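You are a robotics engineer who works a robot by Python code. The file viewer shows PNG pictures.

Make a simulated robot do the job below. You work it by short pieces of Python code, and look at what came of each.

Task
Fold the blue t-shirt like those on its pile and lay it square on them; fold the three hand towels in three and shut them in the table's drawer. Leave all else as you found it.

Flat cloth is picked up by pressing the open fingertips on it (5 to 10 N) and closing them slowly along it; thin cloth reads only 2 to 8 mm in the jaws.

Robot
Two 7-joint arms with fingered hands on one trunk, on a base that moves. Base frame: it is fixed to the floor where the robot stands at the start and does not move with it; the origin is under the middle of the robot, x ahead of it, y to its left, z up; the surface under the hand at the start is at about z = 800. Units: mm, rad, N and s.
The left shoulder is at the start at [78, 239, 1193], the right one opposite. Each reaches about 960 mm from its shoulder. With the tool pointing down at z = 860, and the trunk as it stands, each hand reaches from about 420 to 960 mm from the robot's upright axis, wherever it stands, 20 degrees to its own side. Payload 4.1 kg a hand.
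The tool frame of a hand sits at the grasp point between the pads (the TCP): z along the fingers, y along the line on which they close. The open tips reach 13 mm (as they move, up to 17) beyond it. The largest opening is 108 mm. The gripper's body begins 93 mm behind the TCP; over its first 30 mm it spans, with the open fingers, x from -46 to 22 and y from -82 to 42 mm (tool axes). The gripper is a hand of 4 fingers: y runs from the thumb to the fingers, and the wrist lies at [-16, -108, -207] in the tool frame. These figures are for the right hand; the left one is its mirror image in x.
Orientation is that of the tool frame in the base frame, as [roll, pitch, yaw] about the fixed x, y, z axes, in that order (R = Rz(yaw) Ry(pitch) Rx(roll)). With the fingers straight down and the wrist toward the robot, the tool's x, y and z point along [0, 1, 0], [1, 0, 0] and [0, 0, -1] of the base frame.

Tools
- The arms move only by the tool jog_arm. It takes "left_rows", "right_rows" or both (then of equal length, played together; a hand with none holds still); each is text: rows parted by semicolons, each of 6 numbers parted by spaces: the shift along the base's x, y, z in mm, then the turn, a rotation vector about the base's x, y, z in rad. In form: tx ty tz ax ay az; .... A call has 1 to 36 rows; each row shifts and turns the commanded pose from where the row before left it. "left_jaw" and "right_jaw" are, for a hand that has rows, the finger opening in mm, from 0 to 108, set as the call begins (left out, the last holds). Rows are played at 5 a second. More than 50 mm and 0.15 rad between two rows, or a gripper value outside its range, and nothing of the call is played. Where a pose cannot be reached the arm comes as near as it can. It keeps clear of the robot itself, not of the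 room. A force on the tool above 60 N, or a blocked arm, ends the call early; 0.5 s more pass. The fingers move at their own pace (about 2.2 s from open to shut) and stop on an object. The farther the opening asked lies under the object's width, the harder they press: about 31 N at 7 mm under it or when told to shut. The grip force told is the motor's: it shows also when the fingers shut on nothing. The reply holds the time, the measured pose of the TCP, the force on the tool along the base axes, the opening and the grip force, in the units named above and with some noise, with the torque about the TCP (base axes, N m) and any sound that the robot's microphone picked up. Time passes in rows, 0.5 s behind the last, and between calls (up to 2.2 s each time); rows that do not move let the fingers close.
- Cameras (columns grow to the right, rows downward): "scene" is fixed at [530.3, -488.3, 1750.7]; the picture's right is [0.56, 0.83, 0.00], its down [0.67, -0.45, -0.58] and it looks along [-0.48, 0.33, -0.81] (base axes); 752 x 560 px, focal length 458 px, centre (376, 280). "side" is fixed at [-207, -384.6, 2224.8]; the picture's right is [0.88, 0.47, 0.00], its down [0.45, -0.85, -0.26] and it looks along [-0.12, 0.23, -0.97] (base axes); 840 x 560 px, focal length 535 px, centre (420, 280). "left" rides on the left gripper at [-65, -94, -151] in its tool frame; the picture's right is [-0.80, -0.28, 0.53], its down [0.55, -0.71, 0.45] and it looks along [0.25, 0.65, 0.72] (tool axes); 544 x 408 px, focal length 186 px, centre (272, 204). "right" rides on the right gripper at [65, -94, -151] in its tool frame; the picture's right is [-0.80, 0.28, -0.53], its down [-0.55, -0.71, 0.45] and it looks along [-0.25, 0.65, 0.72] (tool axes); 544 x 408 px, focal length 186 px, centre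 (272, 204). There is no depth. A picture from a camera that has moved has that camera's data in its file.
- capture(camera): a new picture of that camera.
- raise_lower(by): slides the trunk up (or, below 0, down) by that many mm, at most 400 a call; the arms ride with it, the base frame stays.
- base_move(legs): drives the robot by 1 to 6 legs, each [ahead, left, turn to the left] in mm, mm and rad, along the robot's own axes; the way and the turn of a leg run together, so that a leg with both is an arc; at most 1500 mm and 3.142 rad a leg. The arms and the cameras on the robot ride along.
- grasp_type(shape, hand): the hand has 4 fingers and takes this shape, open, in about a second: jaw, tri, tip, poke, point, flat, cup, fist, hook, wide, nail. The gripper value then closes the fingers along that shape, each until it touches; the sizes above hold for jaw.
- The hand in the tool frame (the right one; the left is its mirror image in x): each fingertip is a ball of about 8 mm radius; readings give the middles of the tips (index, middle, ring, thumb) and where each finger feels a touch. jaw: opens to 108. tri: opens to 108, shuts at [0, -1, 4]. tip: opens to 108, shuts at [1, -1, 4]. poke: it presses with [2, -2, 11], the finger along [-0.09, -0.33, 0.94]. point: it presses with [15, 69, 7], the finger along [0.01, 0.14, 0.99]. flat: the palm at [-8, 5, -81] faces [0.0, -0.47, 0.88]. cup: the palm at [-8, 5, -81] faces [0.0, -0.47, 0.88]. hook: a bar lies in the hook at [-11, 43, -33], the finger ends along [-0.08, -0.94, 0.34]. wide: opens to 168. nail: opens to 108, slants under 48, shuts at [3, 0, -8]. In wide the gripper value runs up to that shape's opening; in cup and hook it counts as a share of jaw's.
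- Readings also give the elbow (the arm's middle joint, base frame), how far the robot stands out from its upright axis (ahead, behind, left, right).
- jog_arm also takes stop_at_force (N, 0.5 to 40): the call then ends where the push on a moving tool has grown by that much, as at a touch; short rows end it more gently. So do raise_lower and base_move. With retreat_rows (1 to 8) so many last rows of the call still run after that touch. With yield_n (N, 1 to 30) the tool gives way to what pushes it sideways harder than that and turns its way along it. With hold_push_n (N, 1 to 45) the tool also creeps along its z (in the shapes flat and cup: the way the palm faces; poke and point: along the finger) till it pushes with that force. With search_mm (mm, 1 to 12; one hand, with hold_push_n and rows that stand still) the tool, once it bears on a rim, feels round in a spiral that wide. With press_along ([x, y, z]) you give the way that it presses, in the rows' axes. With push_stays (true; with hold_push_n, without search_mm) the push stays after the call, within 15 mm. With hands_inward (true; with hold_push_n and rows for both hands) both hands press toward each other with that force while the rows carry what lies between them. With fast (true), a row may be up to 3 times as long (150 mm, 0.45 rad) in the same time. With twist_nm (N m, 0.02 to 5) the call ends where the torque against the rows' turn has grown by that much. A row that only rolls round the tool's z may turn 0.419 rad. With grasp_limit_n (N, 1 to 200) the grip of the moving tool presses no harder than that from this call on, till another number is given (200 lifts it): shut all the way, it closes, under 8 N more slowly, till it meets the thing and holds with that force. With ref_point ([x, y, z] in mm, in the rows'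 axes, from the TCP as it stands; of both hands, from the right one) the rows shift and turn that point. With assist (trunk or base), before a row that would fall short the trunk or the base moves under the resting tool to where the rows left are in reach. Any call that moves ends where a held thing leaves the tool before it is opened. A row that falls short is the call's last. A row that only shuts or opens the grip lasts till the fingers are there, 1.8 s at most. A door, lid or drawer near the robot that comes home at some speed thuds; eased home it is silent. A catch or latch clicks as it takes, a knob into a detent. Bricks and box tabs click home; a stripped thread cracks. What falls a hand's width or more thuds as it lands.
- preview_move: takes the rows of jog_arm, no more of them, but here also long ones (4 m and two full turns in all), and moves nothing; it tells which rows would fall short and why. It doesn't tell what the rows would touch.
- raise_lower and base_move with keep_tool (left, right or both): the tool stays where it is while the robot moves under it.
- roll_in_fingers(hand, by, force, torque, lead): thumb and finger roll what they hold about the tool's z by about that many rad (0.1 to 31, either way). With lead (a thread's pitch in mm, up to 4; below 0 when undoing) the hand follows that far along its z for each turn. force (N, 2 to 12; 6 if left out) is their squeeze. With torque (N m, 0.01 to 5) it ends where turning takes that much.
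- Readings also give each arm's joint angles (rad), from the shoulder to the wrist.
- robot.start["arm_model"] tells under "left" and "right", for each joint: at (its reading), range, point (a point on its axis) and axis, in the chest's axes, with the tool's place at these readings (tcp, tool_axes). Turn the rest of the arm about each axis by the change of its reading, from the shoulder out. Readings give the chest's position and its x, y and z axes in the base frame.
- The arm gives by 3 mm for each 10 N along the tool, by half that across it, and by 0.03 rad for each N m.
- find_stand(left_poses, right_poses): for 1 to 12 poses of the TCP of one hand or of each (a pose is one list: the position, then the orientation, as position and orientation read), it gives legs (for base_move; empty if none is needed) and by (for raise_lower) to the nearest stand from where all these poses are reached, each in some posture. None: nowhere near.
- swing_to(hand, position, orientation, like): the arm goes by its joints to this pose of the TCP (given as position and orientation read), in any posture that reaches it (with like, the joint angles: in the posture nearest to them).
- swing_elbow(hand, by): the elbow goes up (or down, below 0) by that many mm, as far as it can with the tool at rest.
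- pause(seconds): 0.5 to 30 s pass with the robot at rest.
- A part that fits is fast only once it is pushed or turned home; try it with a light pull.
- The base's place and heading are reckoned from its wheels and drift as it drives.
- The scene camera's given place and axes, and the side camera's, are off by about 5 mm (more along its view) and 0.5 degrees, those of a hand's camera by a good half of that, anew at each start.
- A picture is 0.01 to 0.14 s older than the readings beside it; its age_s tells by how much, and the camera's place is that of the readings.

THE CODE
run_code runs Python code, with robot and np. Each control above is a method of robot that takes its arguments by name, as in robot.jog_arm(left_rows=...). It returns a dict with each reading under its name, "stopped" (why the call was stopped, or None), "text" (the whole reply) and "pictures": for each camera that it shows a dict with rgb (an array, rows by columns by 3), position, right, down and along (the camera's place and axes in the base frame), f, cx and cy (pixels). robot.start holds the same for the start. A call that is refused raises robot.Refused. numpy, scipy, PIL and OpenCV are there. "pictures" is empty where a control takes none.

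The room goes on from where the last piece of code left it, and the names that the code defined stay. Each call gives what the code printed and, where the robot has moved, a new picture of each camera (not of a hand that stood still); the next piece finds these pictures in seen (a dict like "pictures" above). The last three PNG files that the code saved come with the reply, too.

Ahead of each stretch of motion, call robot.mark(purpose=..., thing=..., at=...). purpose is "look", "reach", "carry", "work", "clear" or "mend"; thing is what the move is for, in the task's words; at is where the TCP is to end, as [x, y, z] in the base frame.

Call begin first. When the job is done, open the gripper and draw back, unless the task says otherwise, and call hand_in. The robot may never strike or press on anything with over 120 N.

Request:
begin()

```text
The code runs in /workdir/runs/start0.
clock: 0.0
left_position: [529.5, -1.1, 832.4]
left_orientation: [-3.14, -0.002, 1.571]
left_contact_force: [0.0, 0.0, 0.0]
left_moment: [0.0, 0.0, 0.0]
left_gripper_width: 107.4
left_finger_force: 0.1
left_shape: jaw
left_fingertips: [[-9.3, 61.1, 3.5], [9.9, 60.8, 4.2], [28.1, 63.0, 0.1], [7.2, -61.1, 1.1]]
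left_joint angles: [0.358, -0.01, -0.749, 1.984, -0.253, -1.792, 0.768]
left_elbow: [225.0, 204.0, 840.0]
right_position: [392.3, -538.8, 858.7]
right_orientation: [-3.138, -0.002, 1.571]
right_contact_force: [0.0, 0.0, 0.0]
right_moment: [0.0, 0.0, 0.0]
right_gripper_width: 107.8
right_finger_force: 0.1
right_shape: jaw
right_fingertips: [[9.2, 60.9, 3.8], [-9.5, 62.3, 4.2], [-27.9, 61.5, 0.0], [-6.6, -60.5, 1.6]]
right_joint angles: [-1.068, 1.67, 0.267, 2.189, 0.414, -0.379, 1.204]
right_elbow: [6.0, -614.0, 1257.0]
trunk travel left (down, up): [-699.0, 241.0]
robot x, y, heading: [-2.8, -1.0, 0.006]
stands out: [610.0, 290.0, 300.0, 680.0]
chest position: [2.5, -2.8, 1191.8]
chest axes: [[1.0, 0.0, -0.0021], [0.0, 1.0, 0.0023], [0.0021, -0.0023, 1.0]]
at 0 s; pictures: scene, right, left, side
```

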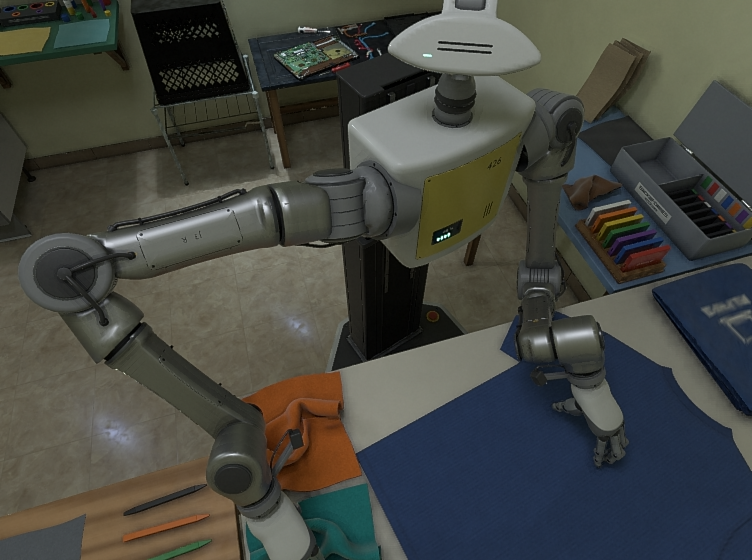

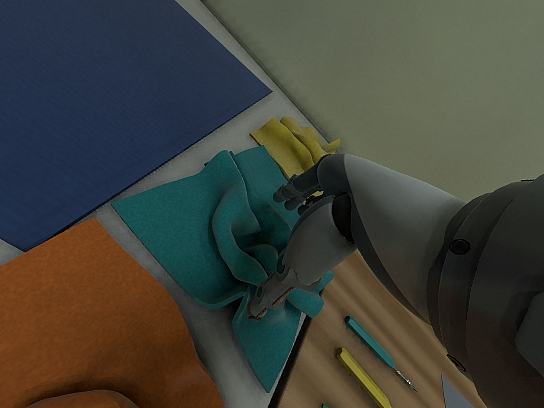

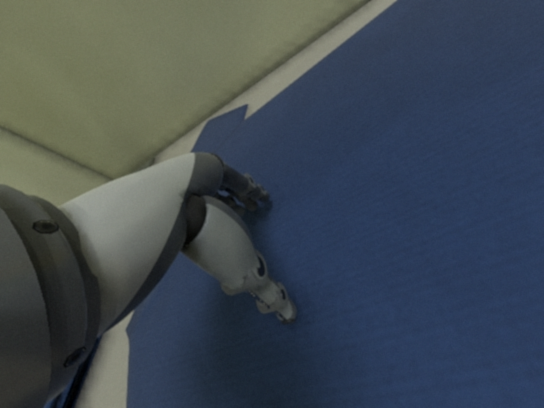

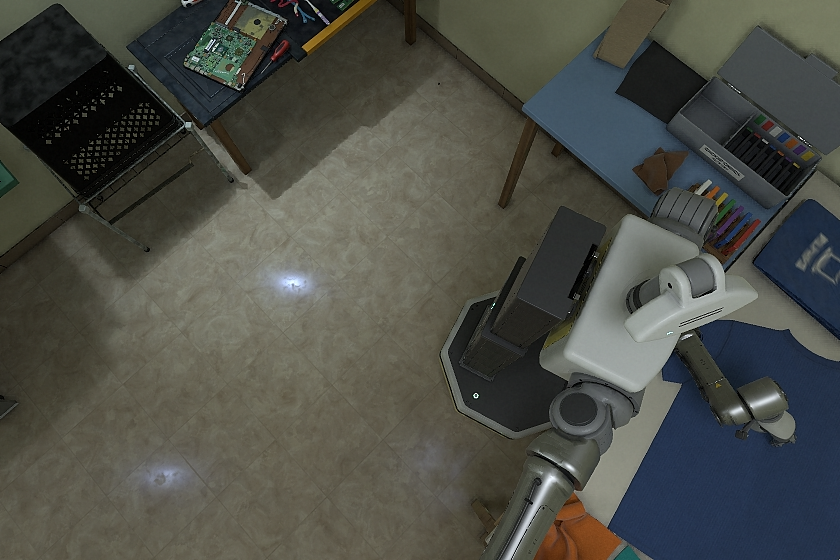

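```python
import numpy as np, cv2, json
from PIL import Image
print(robot.start.keys())
for k,v in robot.start.items():
    if k not in('pictures','text'): print(k, v)
P0=robot.start['pictures']
for k,p in P0.items():
    print(k,{a:(b if a!='rgb' else b.shape) for a,b in p.items()})
def proj(p,X):
    X=np.asarray(X,float); d=X-np.array(p['position'])
    z=d@np.array(p['along'])
    return np.stack([p['cx']+p['f']*(d@np.array(p['right']))/z, p['cy']+p['f']*(d@np.array(p['down']))/z],-1), z
def ray(p,u,v):
    d=np.array(p['along'])+(u-p['cx'])/p['f']*np.array(p['right'])+(v-p['cy'])/p['f']*np.array(p['down'])
    return np.array(p['position'],float), d/np.linalg.norm(d)
def bp(p,u,v,z=800):
    o,d=ray(p,u,v); return o+d*(z-o[2])/d[2]
def top(p,z=800,xr=(100,1100),yr=(-900,800),s=0.7,grid=100,gain=1.6):
    # image: up = +x, left = +y
    H=int((xr[1]-xr[0])*s); W=int((yr[1]-yr[0])*s)
    xs=xr[1]-(np.arange(H)+.5)/s; ys=yr[1]-(np.arange(W)+.5)/s
    X=np.stack([*np.meshgrid(xs,ys,indexing='ij'),np.full((H,W),z)],-1)
    uv,d=proj(p,X); uv[d<=0]=-1e4
    im=cv2.remap(np.ascontiguousarray(p['rgb']),uv[...,0].astype('f4'),uv[...,1].astype('f4'),cv2.INTER_CUBIC)
    im=(255*np.clip((im/255.)**0.8*gain/1.2,0,1)).astype('u1').copy()
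    if grid:
        ov=im.copy()
        for x in range(int(np.ceil(xr[0]/grid)*grid),int(xr[1])+1,grid):
            r=int((xr[1]-x)*s); cv2.line(ov,(0,r),(W,r),(255,255,255),1); cv2.putText(im,str(x),(2,r-2),0,0.4,(255,255,0),1);cv2.putText(ov,str(x),(2,r-2),0,0.4,(255,255,0),1)
        for y in range(int(np.ceil(yr[0]/grid)*grid),int(yr[1])+1,grid):
            c=int((yr[1]-y)*s); cv2.line(ov,(c,0),(c,H),(255,255,255),1); cv2.putText(im,str(y),(c+2,12),0,0.4,(255,255,0),1);cv2.putText(ov,str(y),(c+2,12),0,0.4,(255,255,0),1)
        im=cv2.addWeighted(im,0.75,ov,0.25,0)
    return im
def save(im,n): Image.fromarray(im).save(n)
save(top(P0['scene']),'t_scene.png'); save(top(P0['side']),'t_side.png'); save(top(P0['right']),'t_right.png')
```

```text
dict_keys(['stopped', 'text', 'clock', 'left_position', 'left_orientation', 'left_contact_force', 'left_moment', 'left_gripper_width', 'left_finger_force', 'left_shape', 'left_fingertips', 'left_joint angles', 'left_elbow', 'right_position', 'right_orientation', 'right_contact_force', 'right_moment', 'right_gripper_width', 'right_finger_force', 'right_shape', 'right_fingertips', 'right_joint angles', 'right_elbow', 'trunk travel left (down, up)', 'robot x, y, heading', 'stands out', 'chest position', 'chest axes', 'pictures', 'arm_model'])
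stopped None
clock 0.0
left_position [529.5, -1.1, 832.4]
left_orientation [-3.14, -0.002, 1.571]
left_contact_force [0.0, 0.0, 0.0]
left_moment [0.0, 0.0, 0.0]
left_gripper_width 107.4
left_finger_force 0.1
left_shape jaw
left_fingertips [[-9.3, 61.1, 3.5], [9.9, 60.8, 4.2], [28.1, 63.0, 0.1], [7.2, -61.1, 1.1]]
left_joint angles [0.358, -0.01, -0.749, 1.984, -0.253, -1.792, 0.768]
left_elbow [225.0, 204.0, 840.0]
right_position [392.3, -538.8, 858.7]
right_orientation [-3.138, -0.002, 1.571]
right_contact_force [0.0, 0.0, 0.0]
right_moment [0.0, 0.0, 0.0]
right_gripper_width 107.8
right_finger_force 0.1
right_shape jaw
right_fingertips [[9.2, 60.9, 3.8], [-9.5, 62.3, 4.2], [-27.9, 61.5, 0.0], [-6.6, -60.5, 1.6]]
right_joint angles [-1.068, 1.67, 0.267, 2.189, 0.414, -0.379, 1.204]
right_elbow [6.0, -614.0, 1257.0]
trunk travel left (down, up) [-699.0, 241.0]
robot x, y, heading [-2.8, -1.0, 0.006]
stands out [610.0, 290.0, 300.0, 680.0]
chest position [2.5, -2.8, 1191.8]
chest axes [[1.0, 0.0, -0.0021], [0.0, 1.0, 0.0023], [0.0021, -0.0023, 1.0]]
arm_model {'left': {'at': [0.35762, -0.01047, -0.74857, 1.98461, -0.2536, -1.79193, 0.76812], 'range': [[-1.15192, 2.96706], [-0.40143, 2.56563], [-2.56563, 2.56563], [0.03491, 2.51327], [-2.86234, 2.86234], [-2.00713, 2.00713], [-3.00197, 3.00197]], 'point': [[67.5, 168.4, 0.0], [75.1, 241.6, 1.2], [113.6, 238.1, -107.0], [222.8, 206.3, -351.7], [285.3, 124.4, -312.3], [417.2, 19.6, -150.3], [450.4, 19.5, -194.1]], 'axis': [[0.0006, -0.956, -0.2933], [0.9361, -0.1026, 0.3365], [-0.3352, 0.0304, 0.9417], [-0.7154, -0.6586, -0.2334], [-0.4266, 0.6762, -0.6007], [-0.5536, -0.7204, -0.4178], [-0.6042, 0.0023, 0.7968]], 'slides': [False, False, False, False, False, False, False], 'tcp': [526.0, 2.8, -356.9], 'tool_axes': [[0.0, 1.0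, -0.0028], [1.0, 0.0, 0.003], [0.003, -0.0028, -1.0]]}, 'right': {'at': [-1.06744, 1.67098, 0.26704, 2.18847, 0.41329, -0.37856, 1.20393], 'range': [[-1.15192, 2.96706], [-0.40143, 2.56563], [-2.56563, 2.56563], [0.03491, 2.51327], [-2.86234, 2.86234], [-2.00713, 2.00713], [-3.00197, 3.00197]], 'point': [[67.5, -162.9, 0.8], [48.5, -233.1, 11.7], [28.4, -343.9, 34.7], [3.6, -610.6, 67.1], [82.1, -604.0, -9.9], [280.2, -550.3, -121.9], [313.4, -550.5, -165.7]], 'axis': [[-0.0006, -0.9546, 0.2977], [-0.4842, 0.2608, 0.8352], [-0.1743, -0.9642, 0.2], [0.6992, 0.0218, 0.7146], [0.6661, 0.3429, -0.6623], [0.7446, -0.3571, 0.564], [0.603, -0.0026, -0.7977]], 'slides': [False, False, False, False, False, False, False], 'tcp': [388.7, -534.8, -328.7], 'tool_axes': [[0.0002, 1.0, -0.003], [1.0, -0.0002, 0.0015], [0.0015, -0.003, -1.0]]}}
scene {'position': array([ 530.3, -488.3, 1750.7]), 'right': array([0.5595, 0.8288, 0.    ]), 'down': array([ 0.6736, -0.4547, -0.5827]), 'along': array([-0.483 ,  0.326 , -0.8127]), 'f': 458.0, 'cx': 376.0, 'cy': 280.0, 'age_s': 0.089, 'rgb': (560, 752, 3)}
right {'position': array([ 298.8, -473.2, 1008.8]), 'right': array([ 0.2829, -0.7986,  0.5313]), 'down': array([-0.7069, -0.5479, -0.4472]), 'along': array([ 0.6482, -0.249 , -0.7196]), 'f': 186.3, 'cx': 272.0, 'cy': 204.0, 'age_s': 0.091, 'rgb': (408, 544, 3)}
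left {'position': array([436.9, -66.2, 982.6]), 'right': array([-0.2836, -0.797 , -0.5333]), 'down': array([-0.7051,  0.5502, -0.4474]), 'along': array([ 0.6499,  0.2491, -0.718 ]), 'f': 186.3, 'cx': 272.0, 'cy': 204.0, 'age_s': 0.073, 'rgb': (408, 544, 3)}
side {'position': array([-207. , -384.6, 2224.8]), 'right': array([0.8833, 0.4688, 0.    ]), 'down': array([ 0.4526, -0.8528, -0.2604]), 'along': array([-0.1221,  0.23  , -0.9655]), 'f': 535.0, 'cx': 420.0, 'cy': 280.0, 'age_s': 0.079, 'rgb': (560, 840, 3)}
at 0 s; pictures: t_scene.png, t_side.png, t_right.png
```

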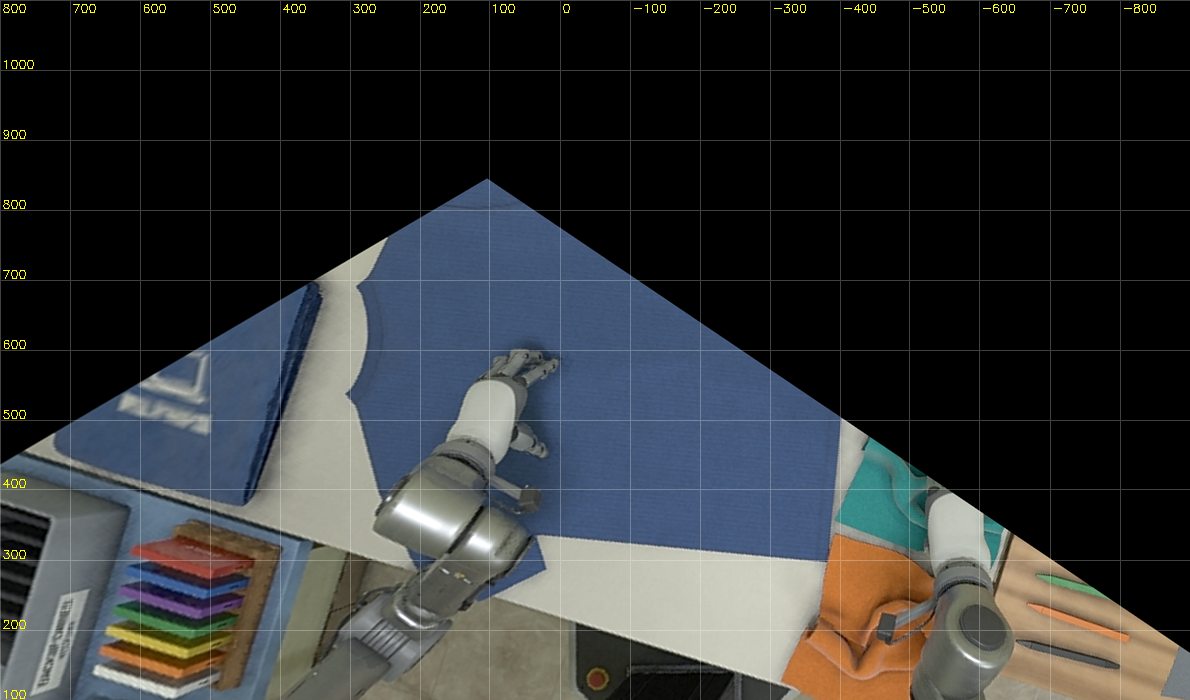

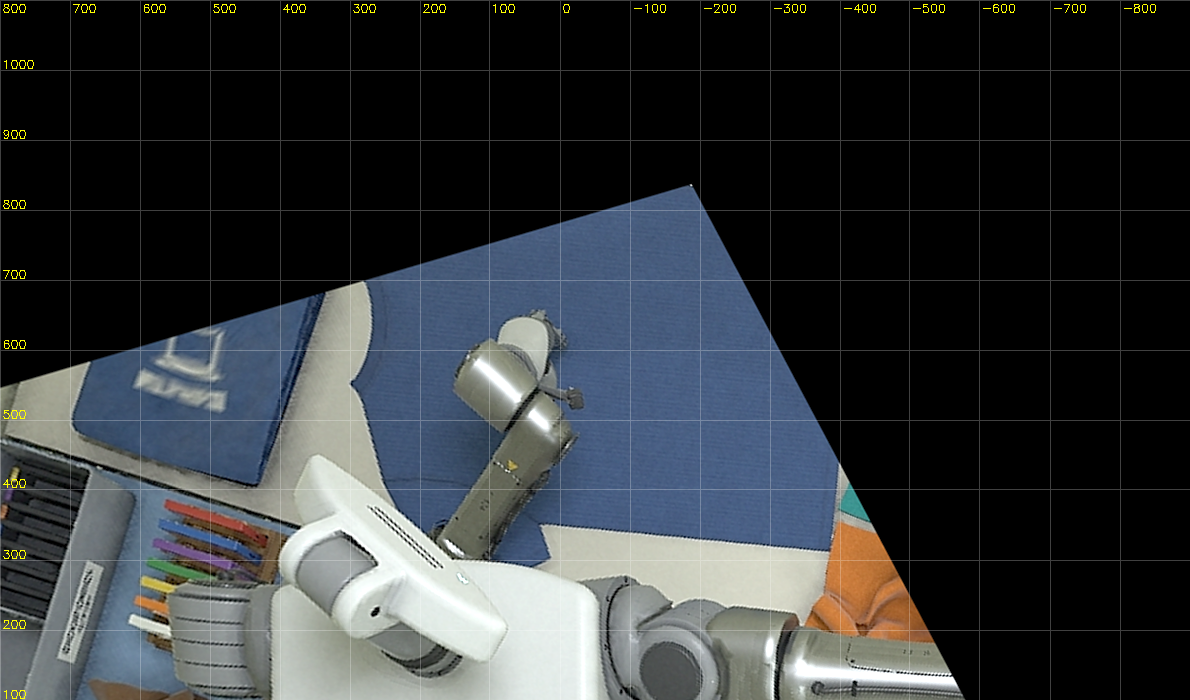

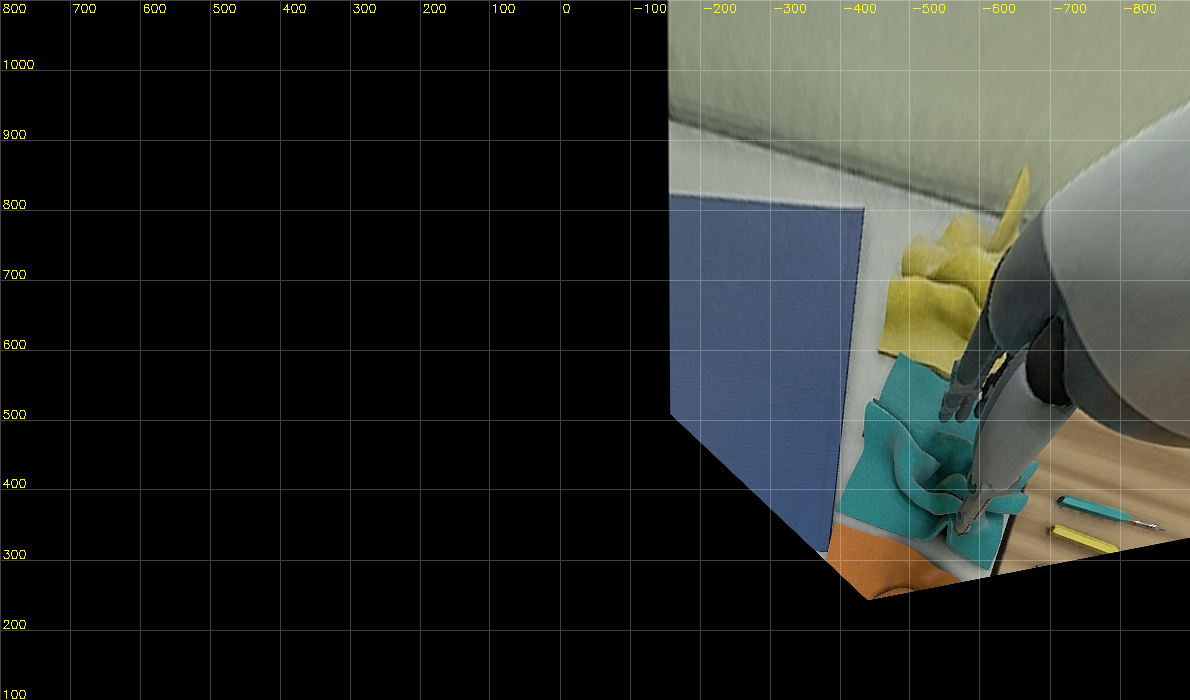

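```python
def crop(p,x0,y0,x1,y1,s=4,g=0.7):
    im=p['rgb'][y0:y1,x0:x1]
    im=cv2.resize(im,None,fx=s,fy=s,interpolation=cv2.INTER_CUBIC)
    return (255*(im/255.)**g).astype('u1')
save(crop(P0['scene'],560,230,752,480,4),'a.png')
save(crop(P0['side'],660,160,840,400,4),'b.png')
save(top(P0['left'],xr=(300,1300),yr=(-500,900),s=0.8),'c.png')
```

```text
at 0 s; pictures: a.png, b.png, c.png
```

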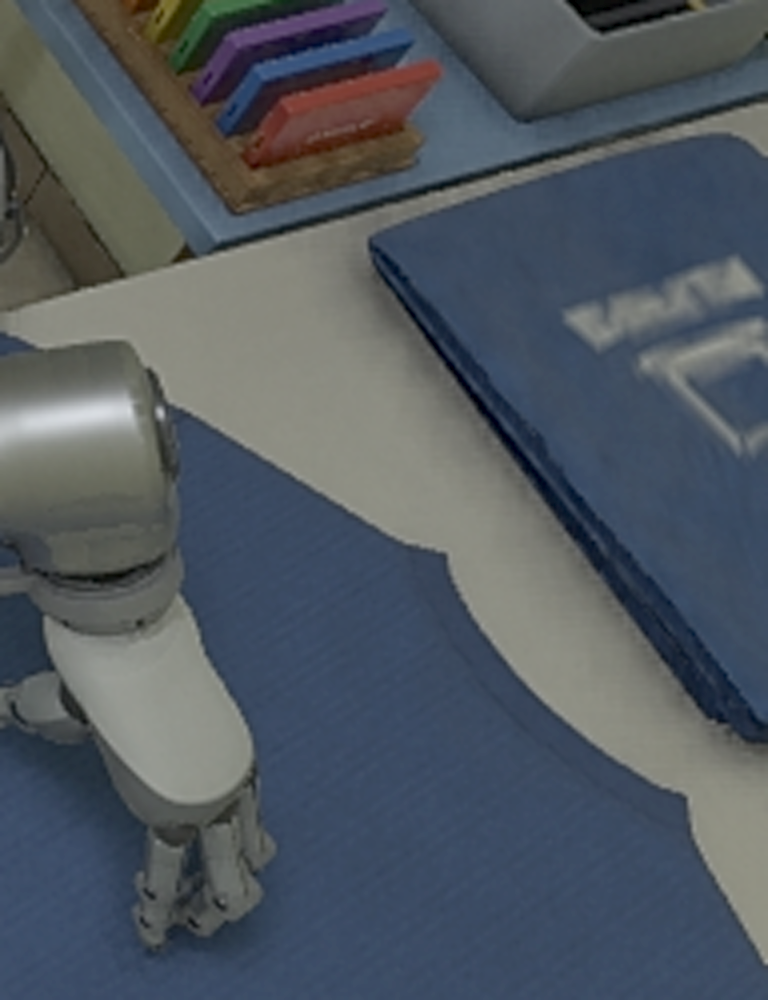

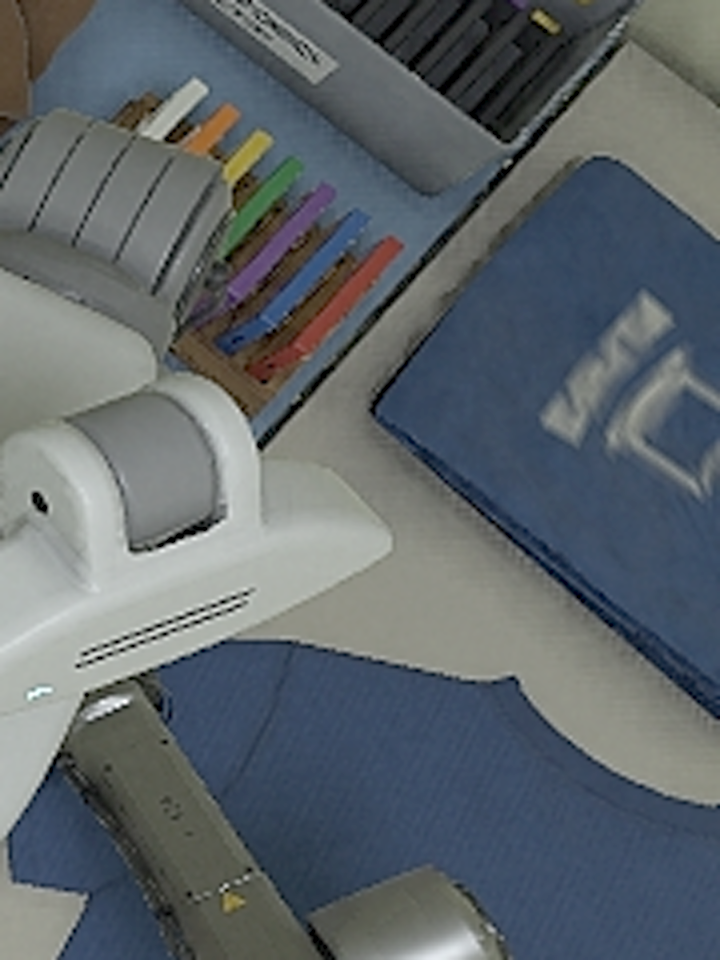

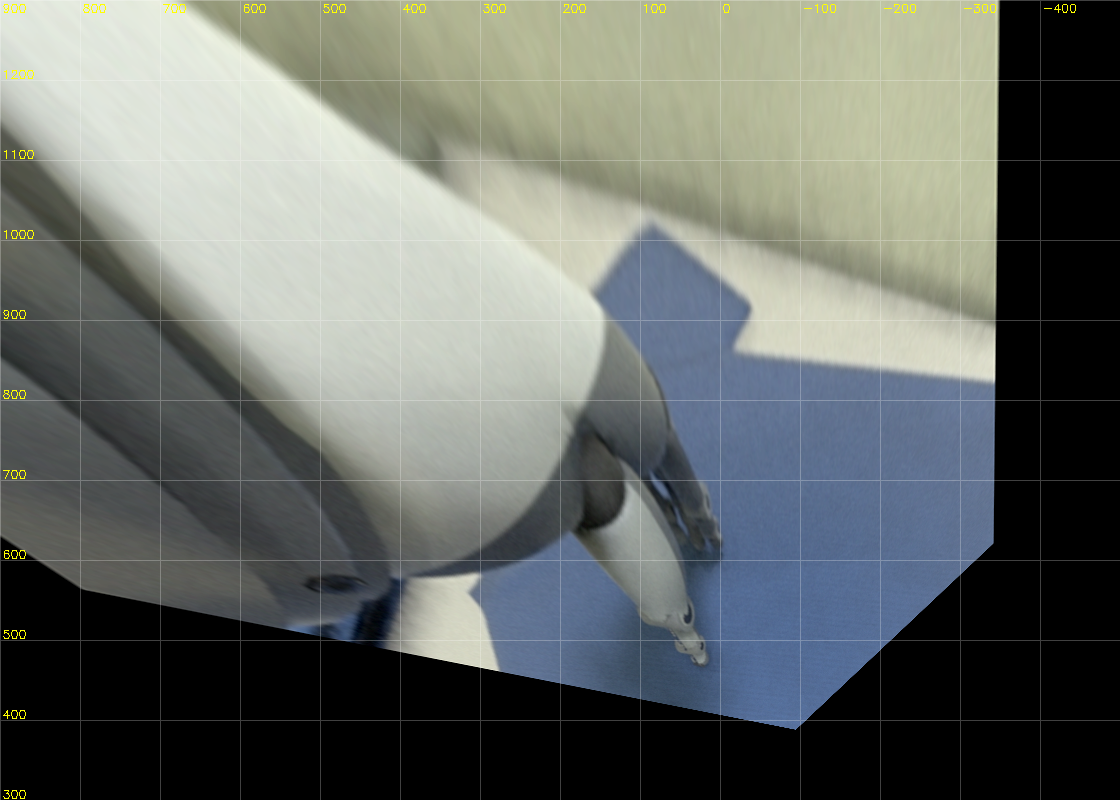

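```python
def cropg(p,x0,y0,x1,y1,s=4,g=0.7,step=20):
    im=crop(p,x0,y0,x1,y1,s,g).copy()
    for x in range((x0//step+1)*step,x1,step):
        c=int((x-x0+.5)*s); cv2.line(im,(c,0),(c,8),(255,255,0),1); cv2.putText(im,str(x),(c-12,20),0,0.35,(255,255,0),1)
    for y in range((y0//step+1)*step,y1,step):
        r=int((y-y0+.5)*s); cv2.line(im,(0,r),(8,r),(255,255,0),1); cv2.putText(im,str(y),(10,r+4),0,0.35,(255,255,0),1)
    return im
save(cropg(P0['scene'],220,290,560,560,3),'a.png')
save(cropg(P0['side'],440,320,760,560,3),'b.png')
save(cropg(P0['right'],0,0,400,408,2),'c.png')
```

```text
at 0 s; pictures: a.png, b.png, c.png
```

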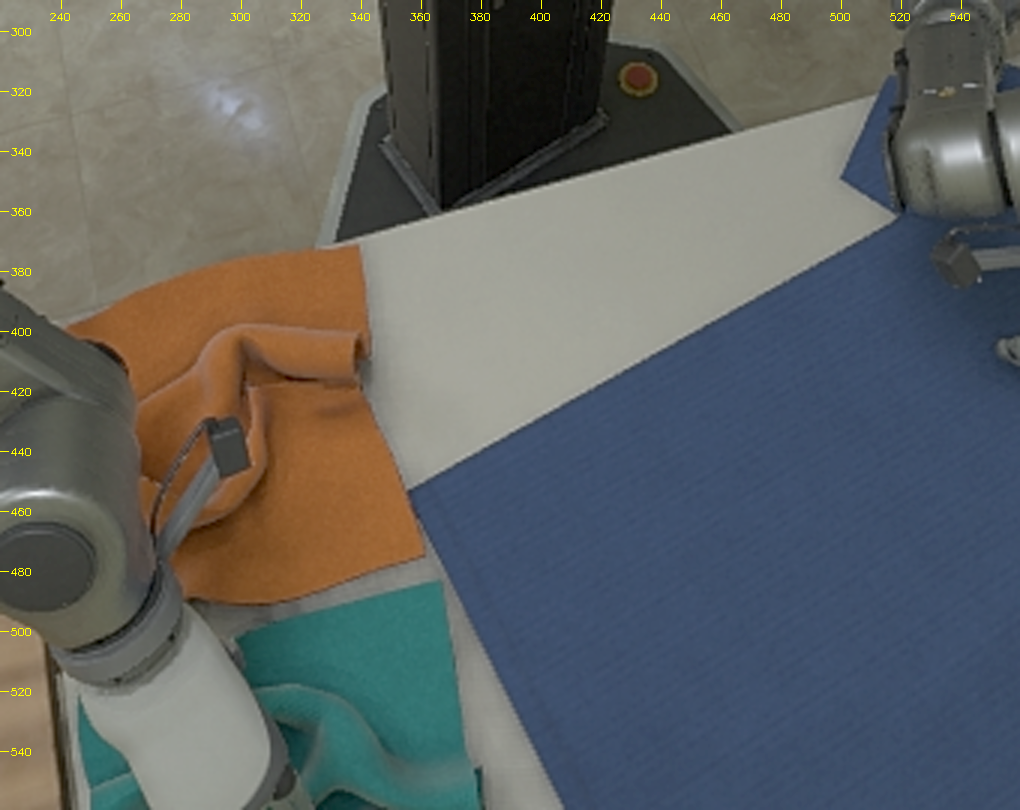

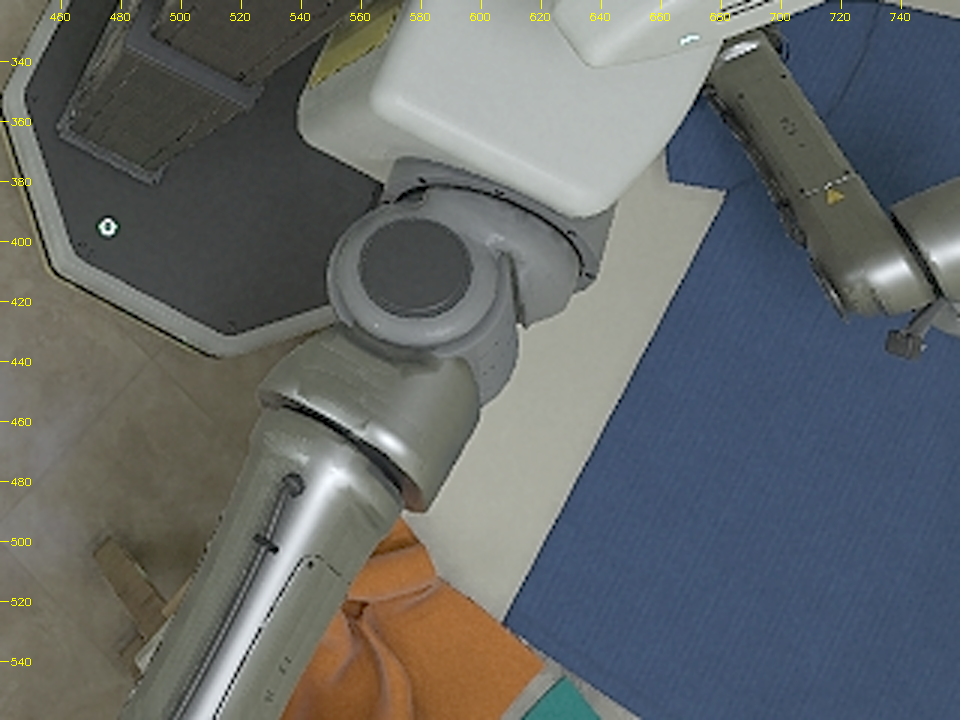

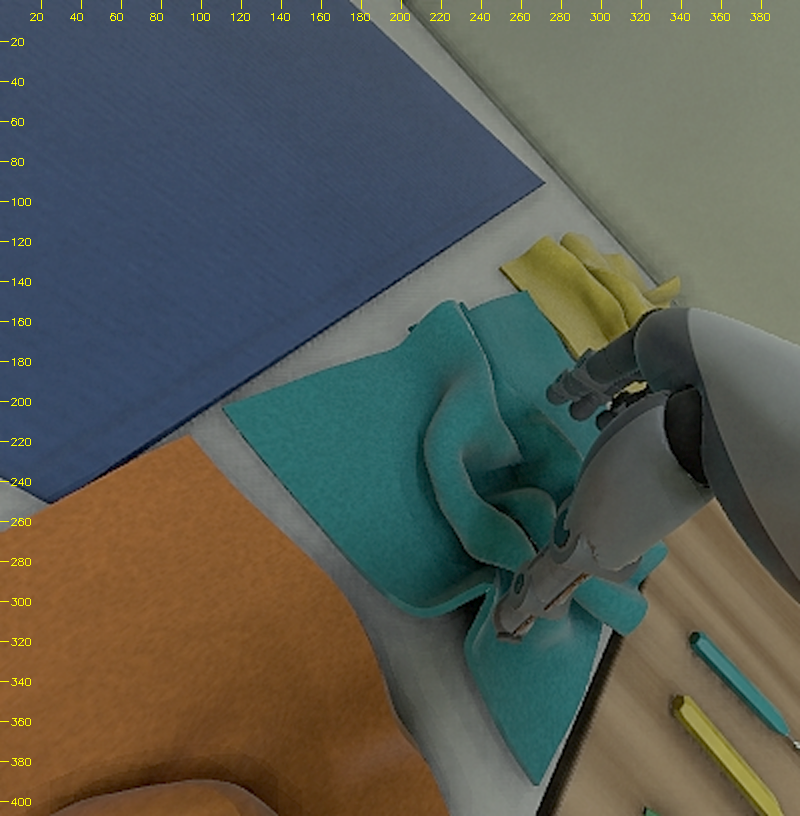

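```python
def tri(obs):
    A=np.zeros((3,3));b=np.zeros(3);R=[]
    for p,u,v in obs:
        o,d=ray(p,u,v);M=np.eye(3)-np.outer(d,d);A+=M;b+=M@o;R.append((o,M))
    X=np.linalg.solve(A,b);return X.round(1),[round(np.linalg.norm(M@(X-o)),1) for o,M in R]
S,D,Rr,L=P0['scene'],P0['side'],P0['right'],P0['left']
for n,o in dict(hem=[(S,356.8,453.5),(D,607.5,527.5),(Rr,25.5,251.5)],teal=[(S,367,483.8),(D,627,545),(Rr,111,203.5)],
  org=[(S,362,474.8),(D,621.5,540),(Rr,95,217)],pit=[(S,519,362.5),(D,681.5,383.8)],slv=[(S,500.5,349),(D,663,380.5)],
  neck=[(S,671.5,368.3),(D,788.7,329.3),(L,127,329)]).items():
    print(n,tri(o),[bp(*q,800).round()[:2] for q in o])
# hand fingertips as check
from scipy.spatial.transform import Rotation as Rot
st=robot.start
Rl=Rot.from_euler('xyz',st['left_orientation']).as_matrix()
for t in st['left_fingertips']:
    X=np.array(st['left_position'])+Rl@np.array(t); print(X.round(),proj(S,X)[0].round(1),proj(D,X)[0].round(1),proj(L,X)[0].round(1))
save(cropg(S,530,370,650,490,7,step=10),'a.png')
save(cropg(L,60,60,400,408,3),'b.png')
save(cropg(D,720,390,820,470,7,step=10),'c.png')
```

```text
hem (array([ 307.2, -384.9,  816.3]), [np.float64(5.7), np.float64(0.4), np.float64(5.5)]) [array([ 299., -379.]), array([ 314., -385.]), array([ 312., -382.])]
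teal (array([ 363.1, -398.4,  818.8]), [np.float64(3.8), np.float64(0.4), np.float64(3.5)]) [array([ 358., -393.]), array([ 371., -399.]), array([ 371., -395.])]
org (array([ 346.2, -396.9,  819.8]), [np.float64(4.3), np.float64(2.3), np.float64(5.6)]) [array([ 339., -392.]), array([ 355., -395.]), array([ 354., -395.])]
pit (array([341.3,  20.4, 822.8]), [np.float64(0.2), np.float64(0.2)]) [array([337.,  33.]), array([350.,  27.])]
slv (array([294.9,   5.6, 827.7]), [np.float64(0.9), np.float64(0.9)]) [array([288.,  21.]), array([304.,  13.])]
neck (array([545. , 291. , 813.2]), [np.float64(7.4), np.float64(1.7), np.float64(7.1)]) [array([538., 306.]), array([554., 299.]), array([557., 309.])]
[591. -10. 829.] [600.8 468.5] [772.2 442.3] [267.  196.7]
[590.   9. 828.] [607.2 462.6] [774.4 435.1] [255.  205.8]
[592.  27. 832.] [615.2 457.5] [778.6 428.9] [241.3 211.1]
[468.   6. 831.] [559.1 411.4] [728.4 412.6] [289.8 312. ]
at 0 s; pictures: a.png, b.png, c.png
```

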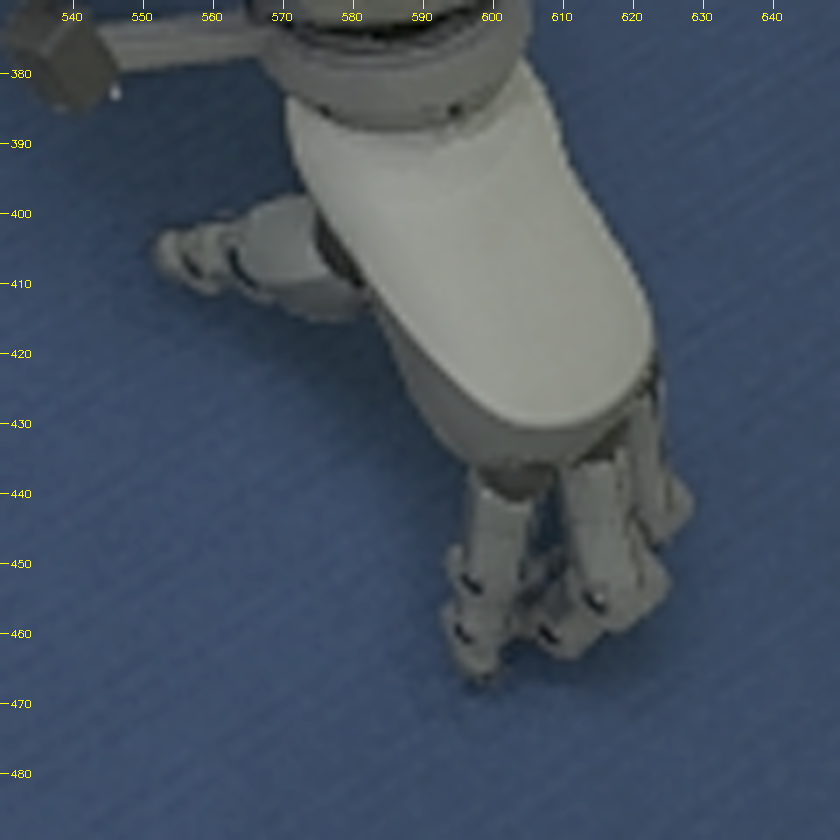

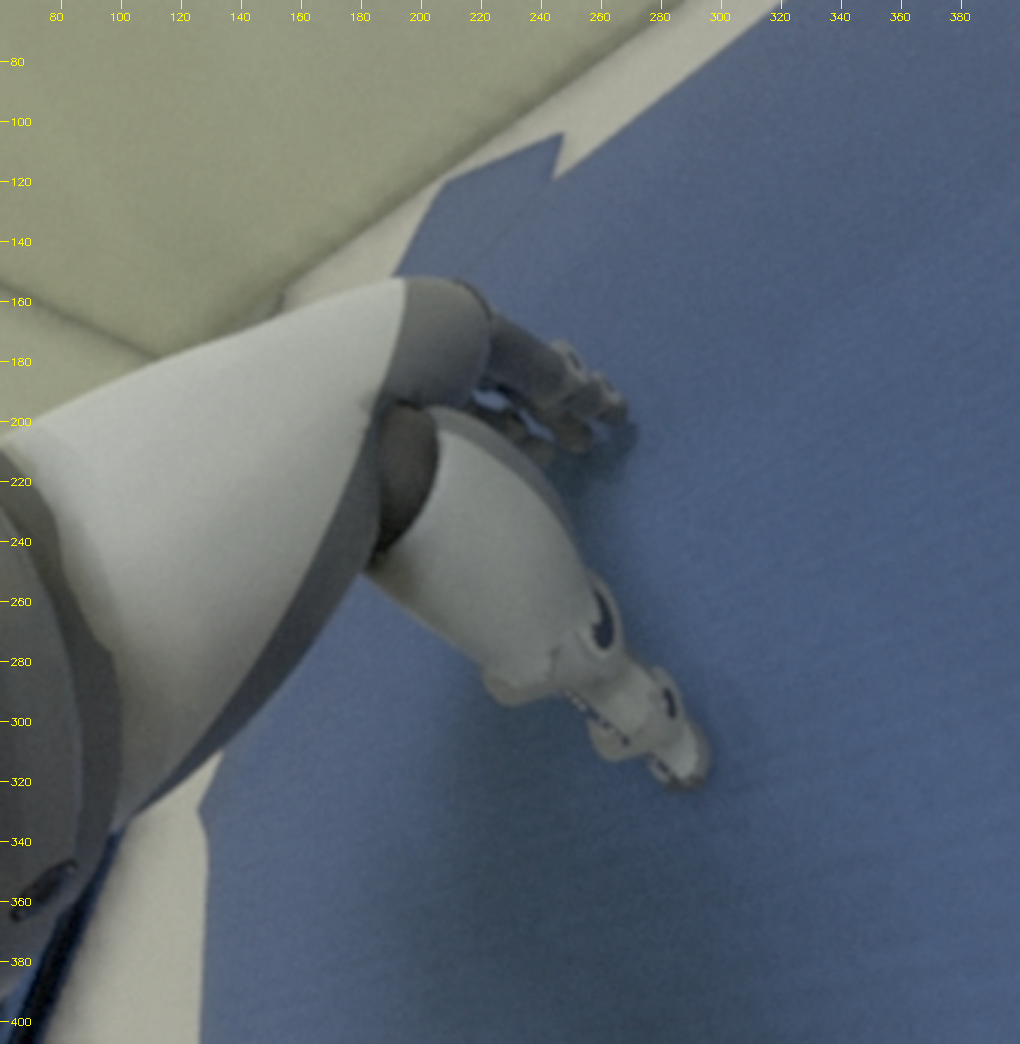

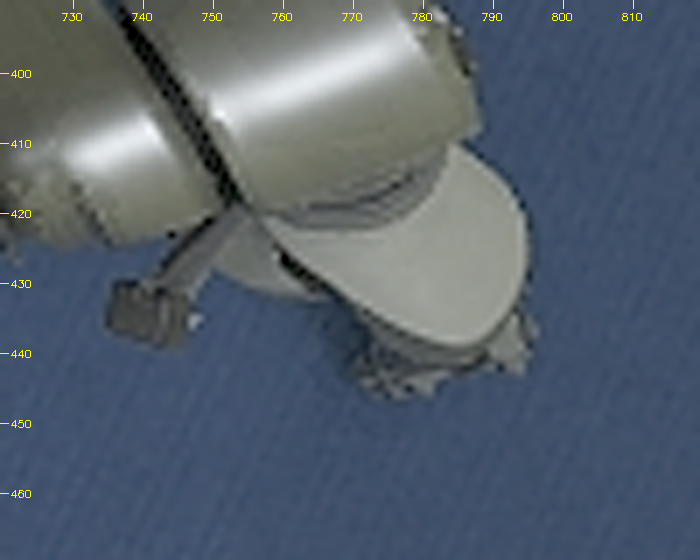

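```python
from scipy.optimize import least_squares
CORR={'scene':np.zeros(6),'side':np.zeros(6)}
def corr(p,c):
    q=dict(p); R=Rot.from_rotvec(c[3:]).as_matrix()
    q['position']=np.array(p['position'])+c[:3]
    for k in('right','down','along'): q[k]=R@np.array(p[k])
    return q
TZ=801
pts=dict(hem=[('scene',356.8,453.5),('side',607.5,527.5),('right',25.5,251.5)],teal=[('scene',367,483.8),('side',627,545),('right',111,203.5)],
  org=[('scene',362,474.8),('side',621.5,540),('right',95,217)],pit=[('scene',519,362.5),('side',681.5,383.8)],slv=[('scene',500.5,349),('side',663,380.5)],
  neck=[('scene',671.5,368.3),('side',788.7,329.3),('left',126,329)])
tips=[np.array(st['left_position'])+Rl@np.array(t) for t in st['left_fingertips']]
known=[('scene',tips[0],598.5,464),('scene',tips[3],555.5,406.5),('side',tips[0],773.5,443.5)]
def res(x):
    cams={k:corr(P0[k],x[6*i:6*i+6]) for i,k in enumerate(['scene','side','left','right'])}
    r=[]
    for i,s in enumerate([1,1,.6,.6]): r+=list(x[6*i:6*i+3]/(5*s))+list(x[6*i+3:6*i+6]/(0.007*s))
    z=x[24]; r.append((z-802)/5)
    for j,(n,o) in enumerate(pts.items()):
        X=np.array([x[25+2*j],x[26+2*j],z])
        for c,u,v in o: r+=list((proj(cams[c],X)[0]-[u,v])/0.8)
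    for c,X,u,v in known: r+=list((proj(cams[c],X)[0]-[u,v])/1.2)
    return np.array(r)
x0=np.r_[np.zeros(24),800,np.concatenate([bp(P0[o[0][0]],*o[0][1:])[:2] for o in pts.values()])]
sol=least_squares(res,x0); x=sol.x; print(sol.cost,x[:24].reshape(4,6).round(4),x[24]); print(dict(zip(pts,x[25:].reshape(-1,2).round().tolist())))
CORR={k:x[6*i:6*i+6] for i,k in enumerate(['scene','side'])}
def cam(n,d=None):
    p=(d or seen)[n]; return corr(p,CORR[n]) if n in CORR else p
S=cam('scene',P0);D=cam('side',P0);L=corr(P0['left'],x[12:18]);Rr=corr(P0['right'],x[18:24]);z=x[24]
for n,p,u,v in [('farhem',Rr,272.5,91),('farpit',L,244.5,119.5),('farslvlo',L,248,104),('farslvup',L,208,121),('farneck',S,731.5,429),
   ('edge1',S,316,372),('edge2',S,510,322),('edge3',S,660,280),('edge4',D,818,171),('edge5',D,725,272)]: print(n,bp(p,u,v,z).round())
print('pile',tri([(S,652.5,290),(D,754,262.5)]),tri([(S,742,264),(D,810,199)]))
print('column',tri([(S,347,338),(D,459,363)]),tri([(S,365,362),(D,491,381)]),tri([(S,422,330),(D,527,350)]))
print(robot.preview_move(left_rows="0 0 100 0 0 0; 400 100 -100 0 0 0")['text'])
```

```text
5.812032631737867 [[ 2.9300e+00 -8.0970e-01 -6.1450e-01 -1.6000e-03 -6.5000e-03 -1.9000e-03]
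 [ 5.5000e-03  5.2990e-01 -1.8110e-01  1.1000e-03  1.2000e-03  1.0000e-04]
 [-2.8604e+00  2.5400e-01 -1.3468e+00 -9.0000e-04  1.3000e-03  2.1000e-03]
 [-1.4728e+00  1.4864e+00  1.9610e-01  7.0000e-04  8.0000e-04 -2.0000e-04]] 804.5796634986453
{'hem': [310.0, -383.0], 'teal': [368.0, -395.0], 'org': [351.0, -395.0], 'pit': [347.0, 27.0], 'slv': [301.0, 14.0], 'neck': [550.0, 298.0]}
farhem [ 789. -435.  805.]
farpit [842. -18. 805.]
farslvlo [892. -41. 805.]
farslvup [990.  81. 805.]
farneck [702. 284. 805.]
edge1 [ 113. -362.  805.]
edge2 [260.  83. 805.]
edge3 [383. 484. 805.]
edge4 [481. 789. 805.]
edge5 [345. 371. 805.]
pile (array([395.8, 420.4, 827.9]), [np.float64(0.8), np.float64(0.8)]) (array([472.9, 671.6, 831.4]), [np.float64(0.5), np.float64(0.5)])
column (array([-185.2, -125. ,  252.6]), [np.float64(1.7), np.float64(1.7)]) (array([ -55.4, -131.6,  284.3]), [np.float64(0.7), np.float64(0.7)]) (array([  5. ,  24.2, 428.5]), [np.float64(26.1), np.float64(26.1)])
left hand would fall short: row 2 (row 2: the arm is stretched; short by 33.0 mm and 0.0 rad; no clear posture reaches the last pose from here; it does with the base 100.0 mm ahead and 0.0 to the left; with assist the robot looks for a place from which the rows are in reach)
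left fingertips at the last pose, as now bent (base frame): [[990.0, 91.0, 829.0], [990.0, 110.0, 829.0], [991.0, 128.0, 833.0], [868.0, 107.0, 831.0]]
at 0 s; pictures: scene, side
```

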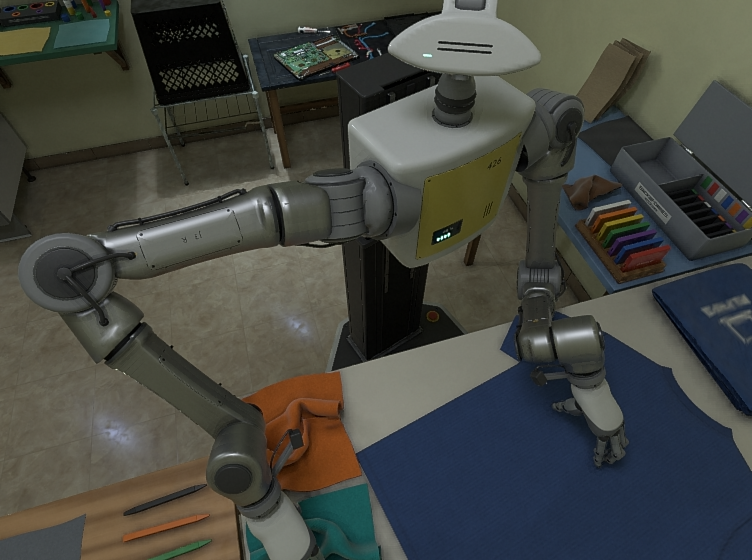

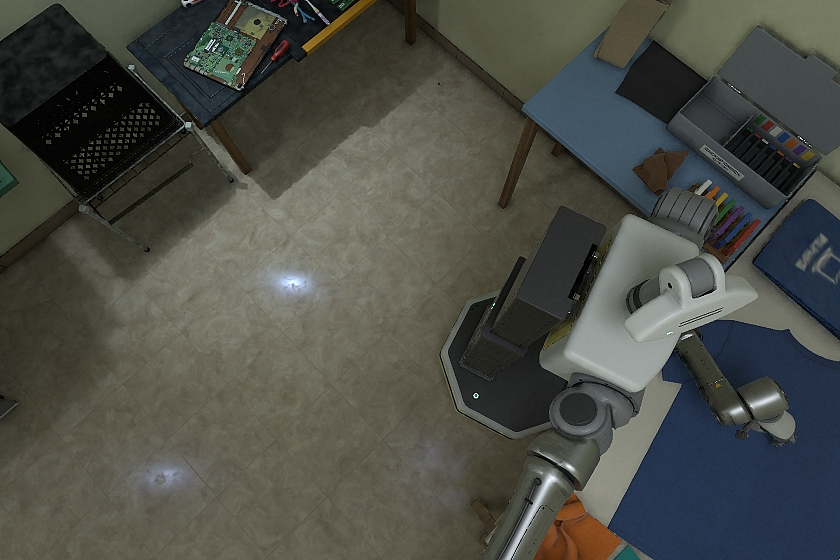

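```python
def avg(n,k=4):
    ps=[robot.capture(camera=n)['pictures'][n] for _ in range(k)]
    p=dict(ps[-1]); p['rgb']=np.mean([q['rgb'].astype('f4') for q in ps],0).round().astype('u1')
    return corr(p,CORR[n]) if n in CORR else p
pr=avg('right',3)
save(cropg(pr,180,100,360,400,4,g=0.6),'a.png')
print('leg foot',bp(D,472,505,0).round(),'blue leg',bp(D,502,205,0).round())
print('wood',[bp(S,u,v,800).round() for u,v in[(0,517),(208,461),(240,510),(243,558)]])
print('blue tbl corner',tri([(S,612,294),(D,724,272)]), bp(D,524,108,780).round())
print('cassette',tri([(S,670,247),(D,760,221)]),tri([(S,629,256),(D,739,248)]))
print('chest low',bp(S,420,267,950).round(),bp(S,420,267,1000).round(),bp(S,420,267,900).round())
save(top(D,z=805,xr=(-700,900),yr=(-900,1100),s=0.55),'b.png')
save(top(S,z=805,xr=(-700,900),yr=(-900,1100),s=0.55),'c.png')
```

```text
leg foot [ 109. -553.    0.] blue leg [-330.  628.    0.]
wood [array([  33., -991.,  800.]), array([ 156., -633.,  800.]), array([ 272., -618.,  800.]), array([ 347., -645.,  800.])]
blue tbl corner (array([342.8, 369.5, 791. ]), [np.float64(7.1), np.float64(7.1)]) [-366.  594.  780.]
cassette (array([348. , 506.8, 885. ]), [np.float64(0.3), np.float64(0.3)]) (array([314.9, 394.8, 897.5]), [np.float64(5.8), np.float64(5.8)])
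chest low [ 91. -71. 950.] [ 118.  -97. 1000.] [ 63. -45. 900.]
at 0 s; pictures: a.png, b.png, c.png
```

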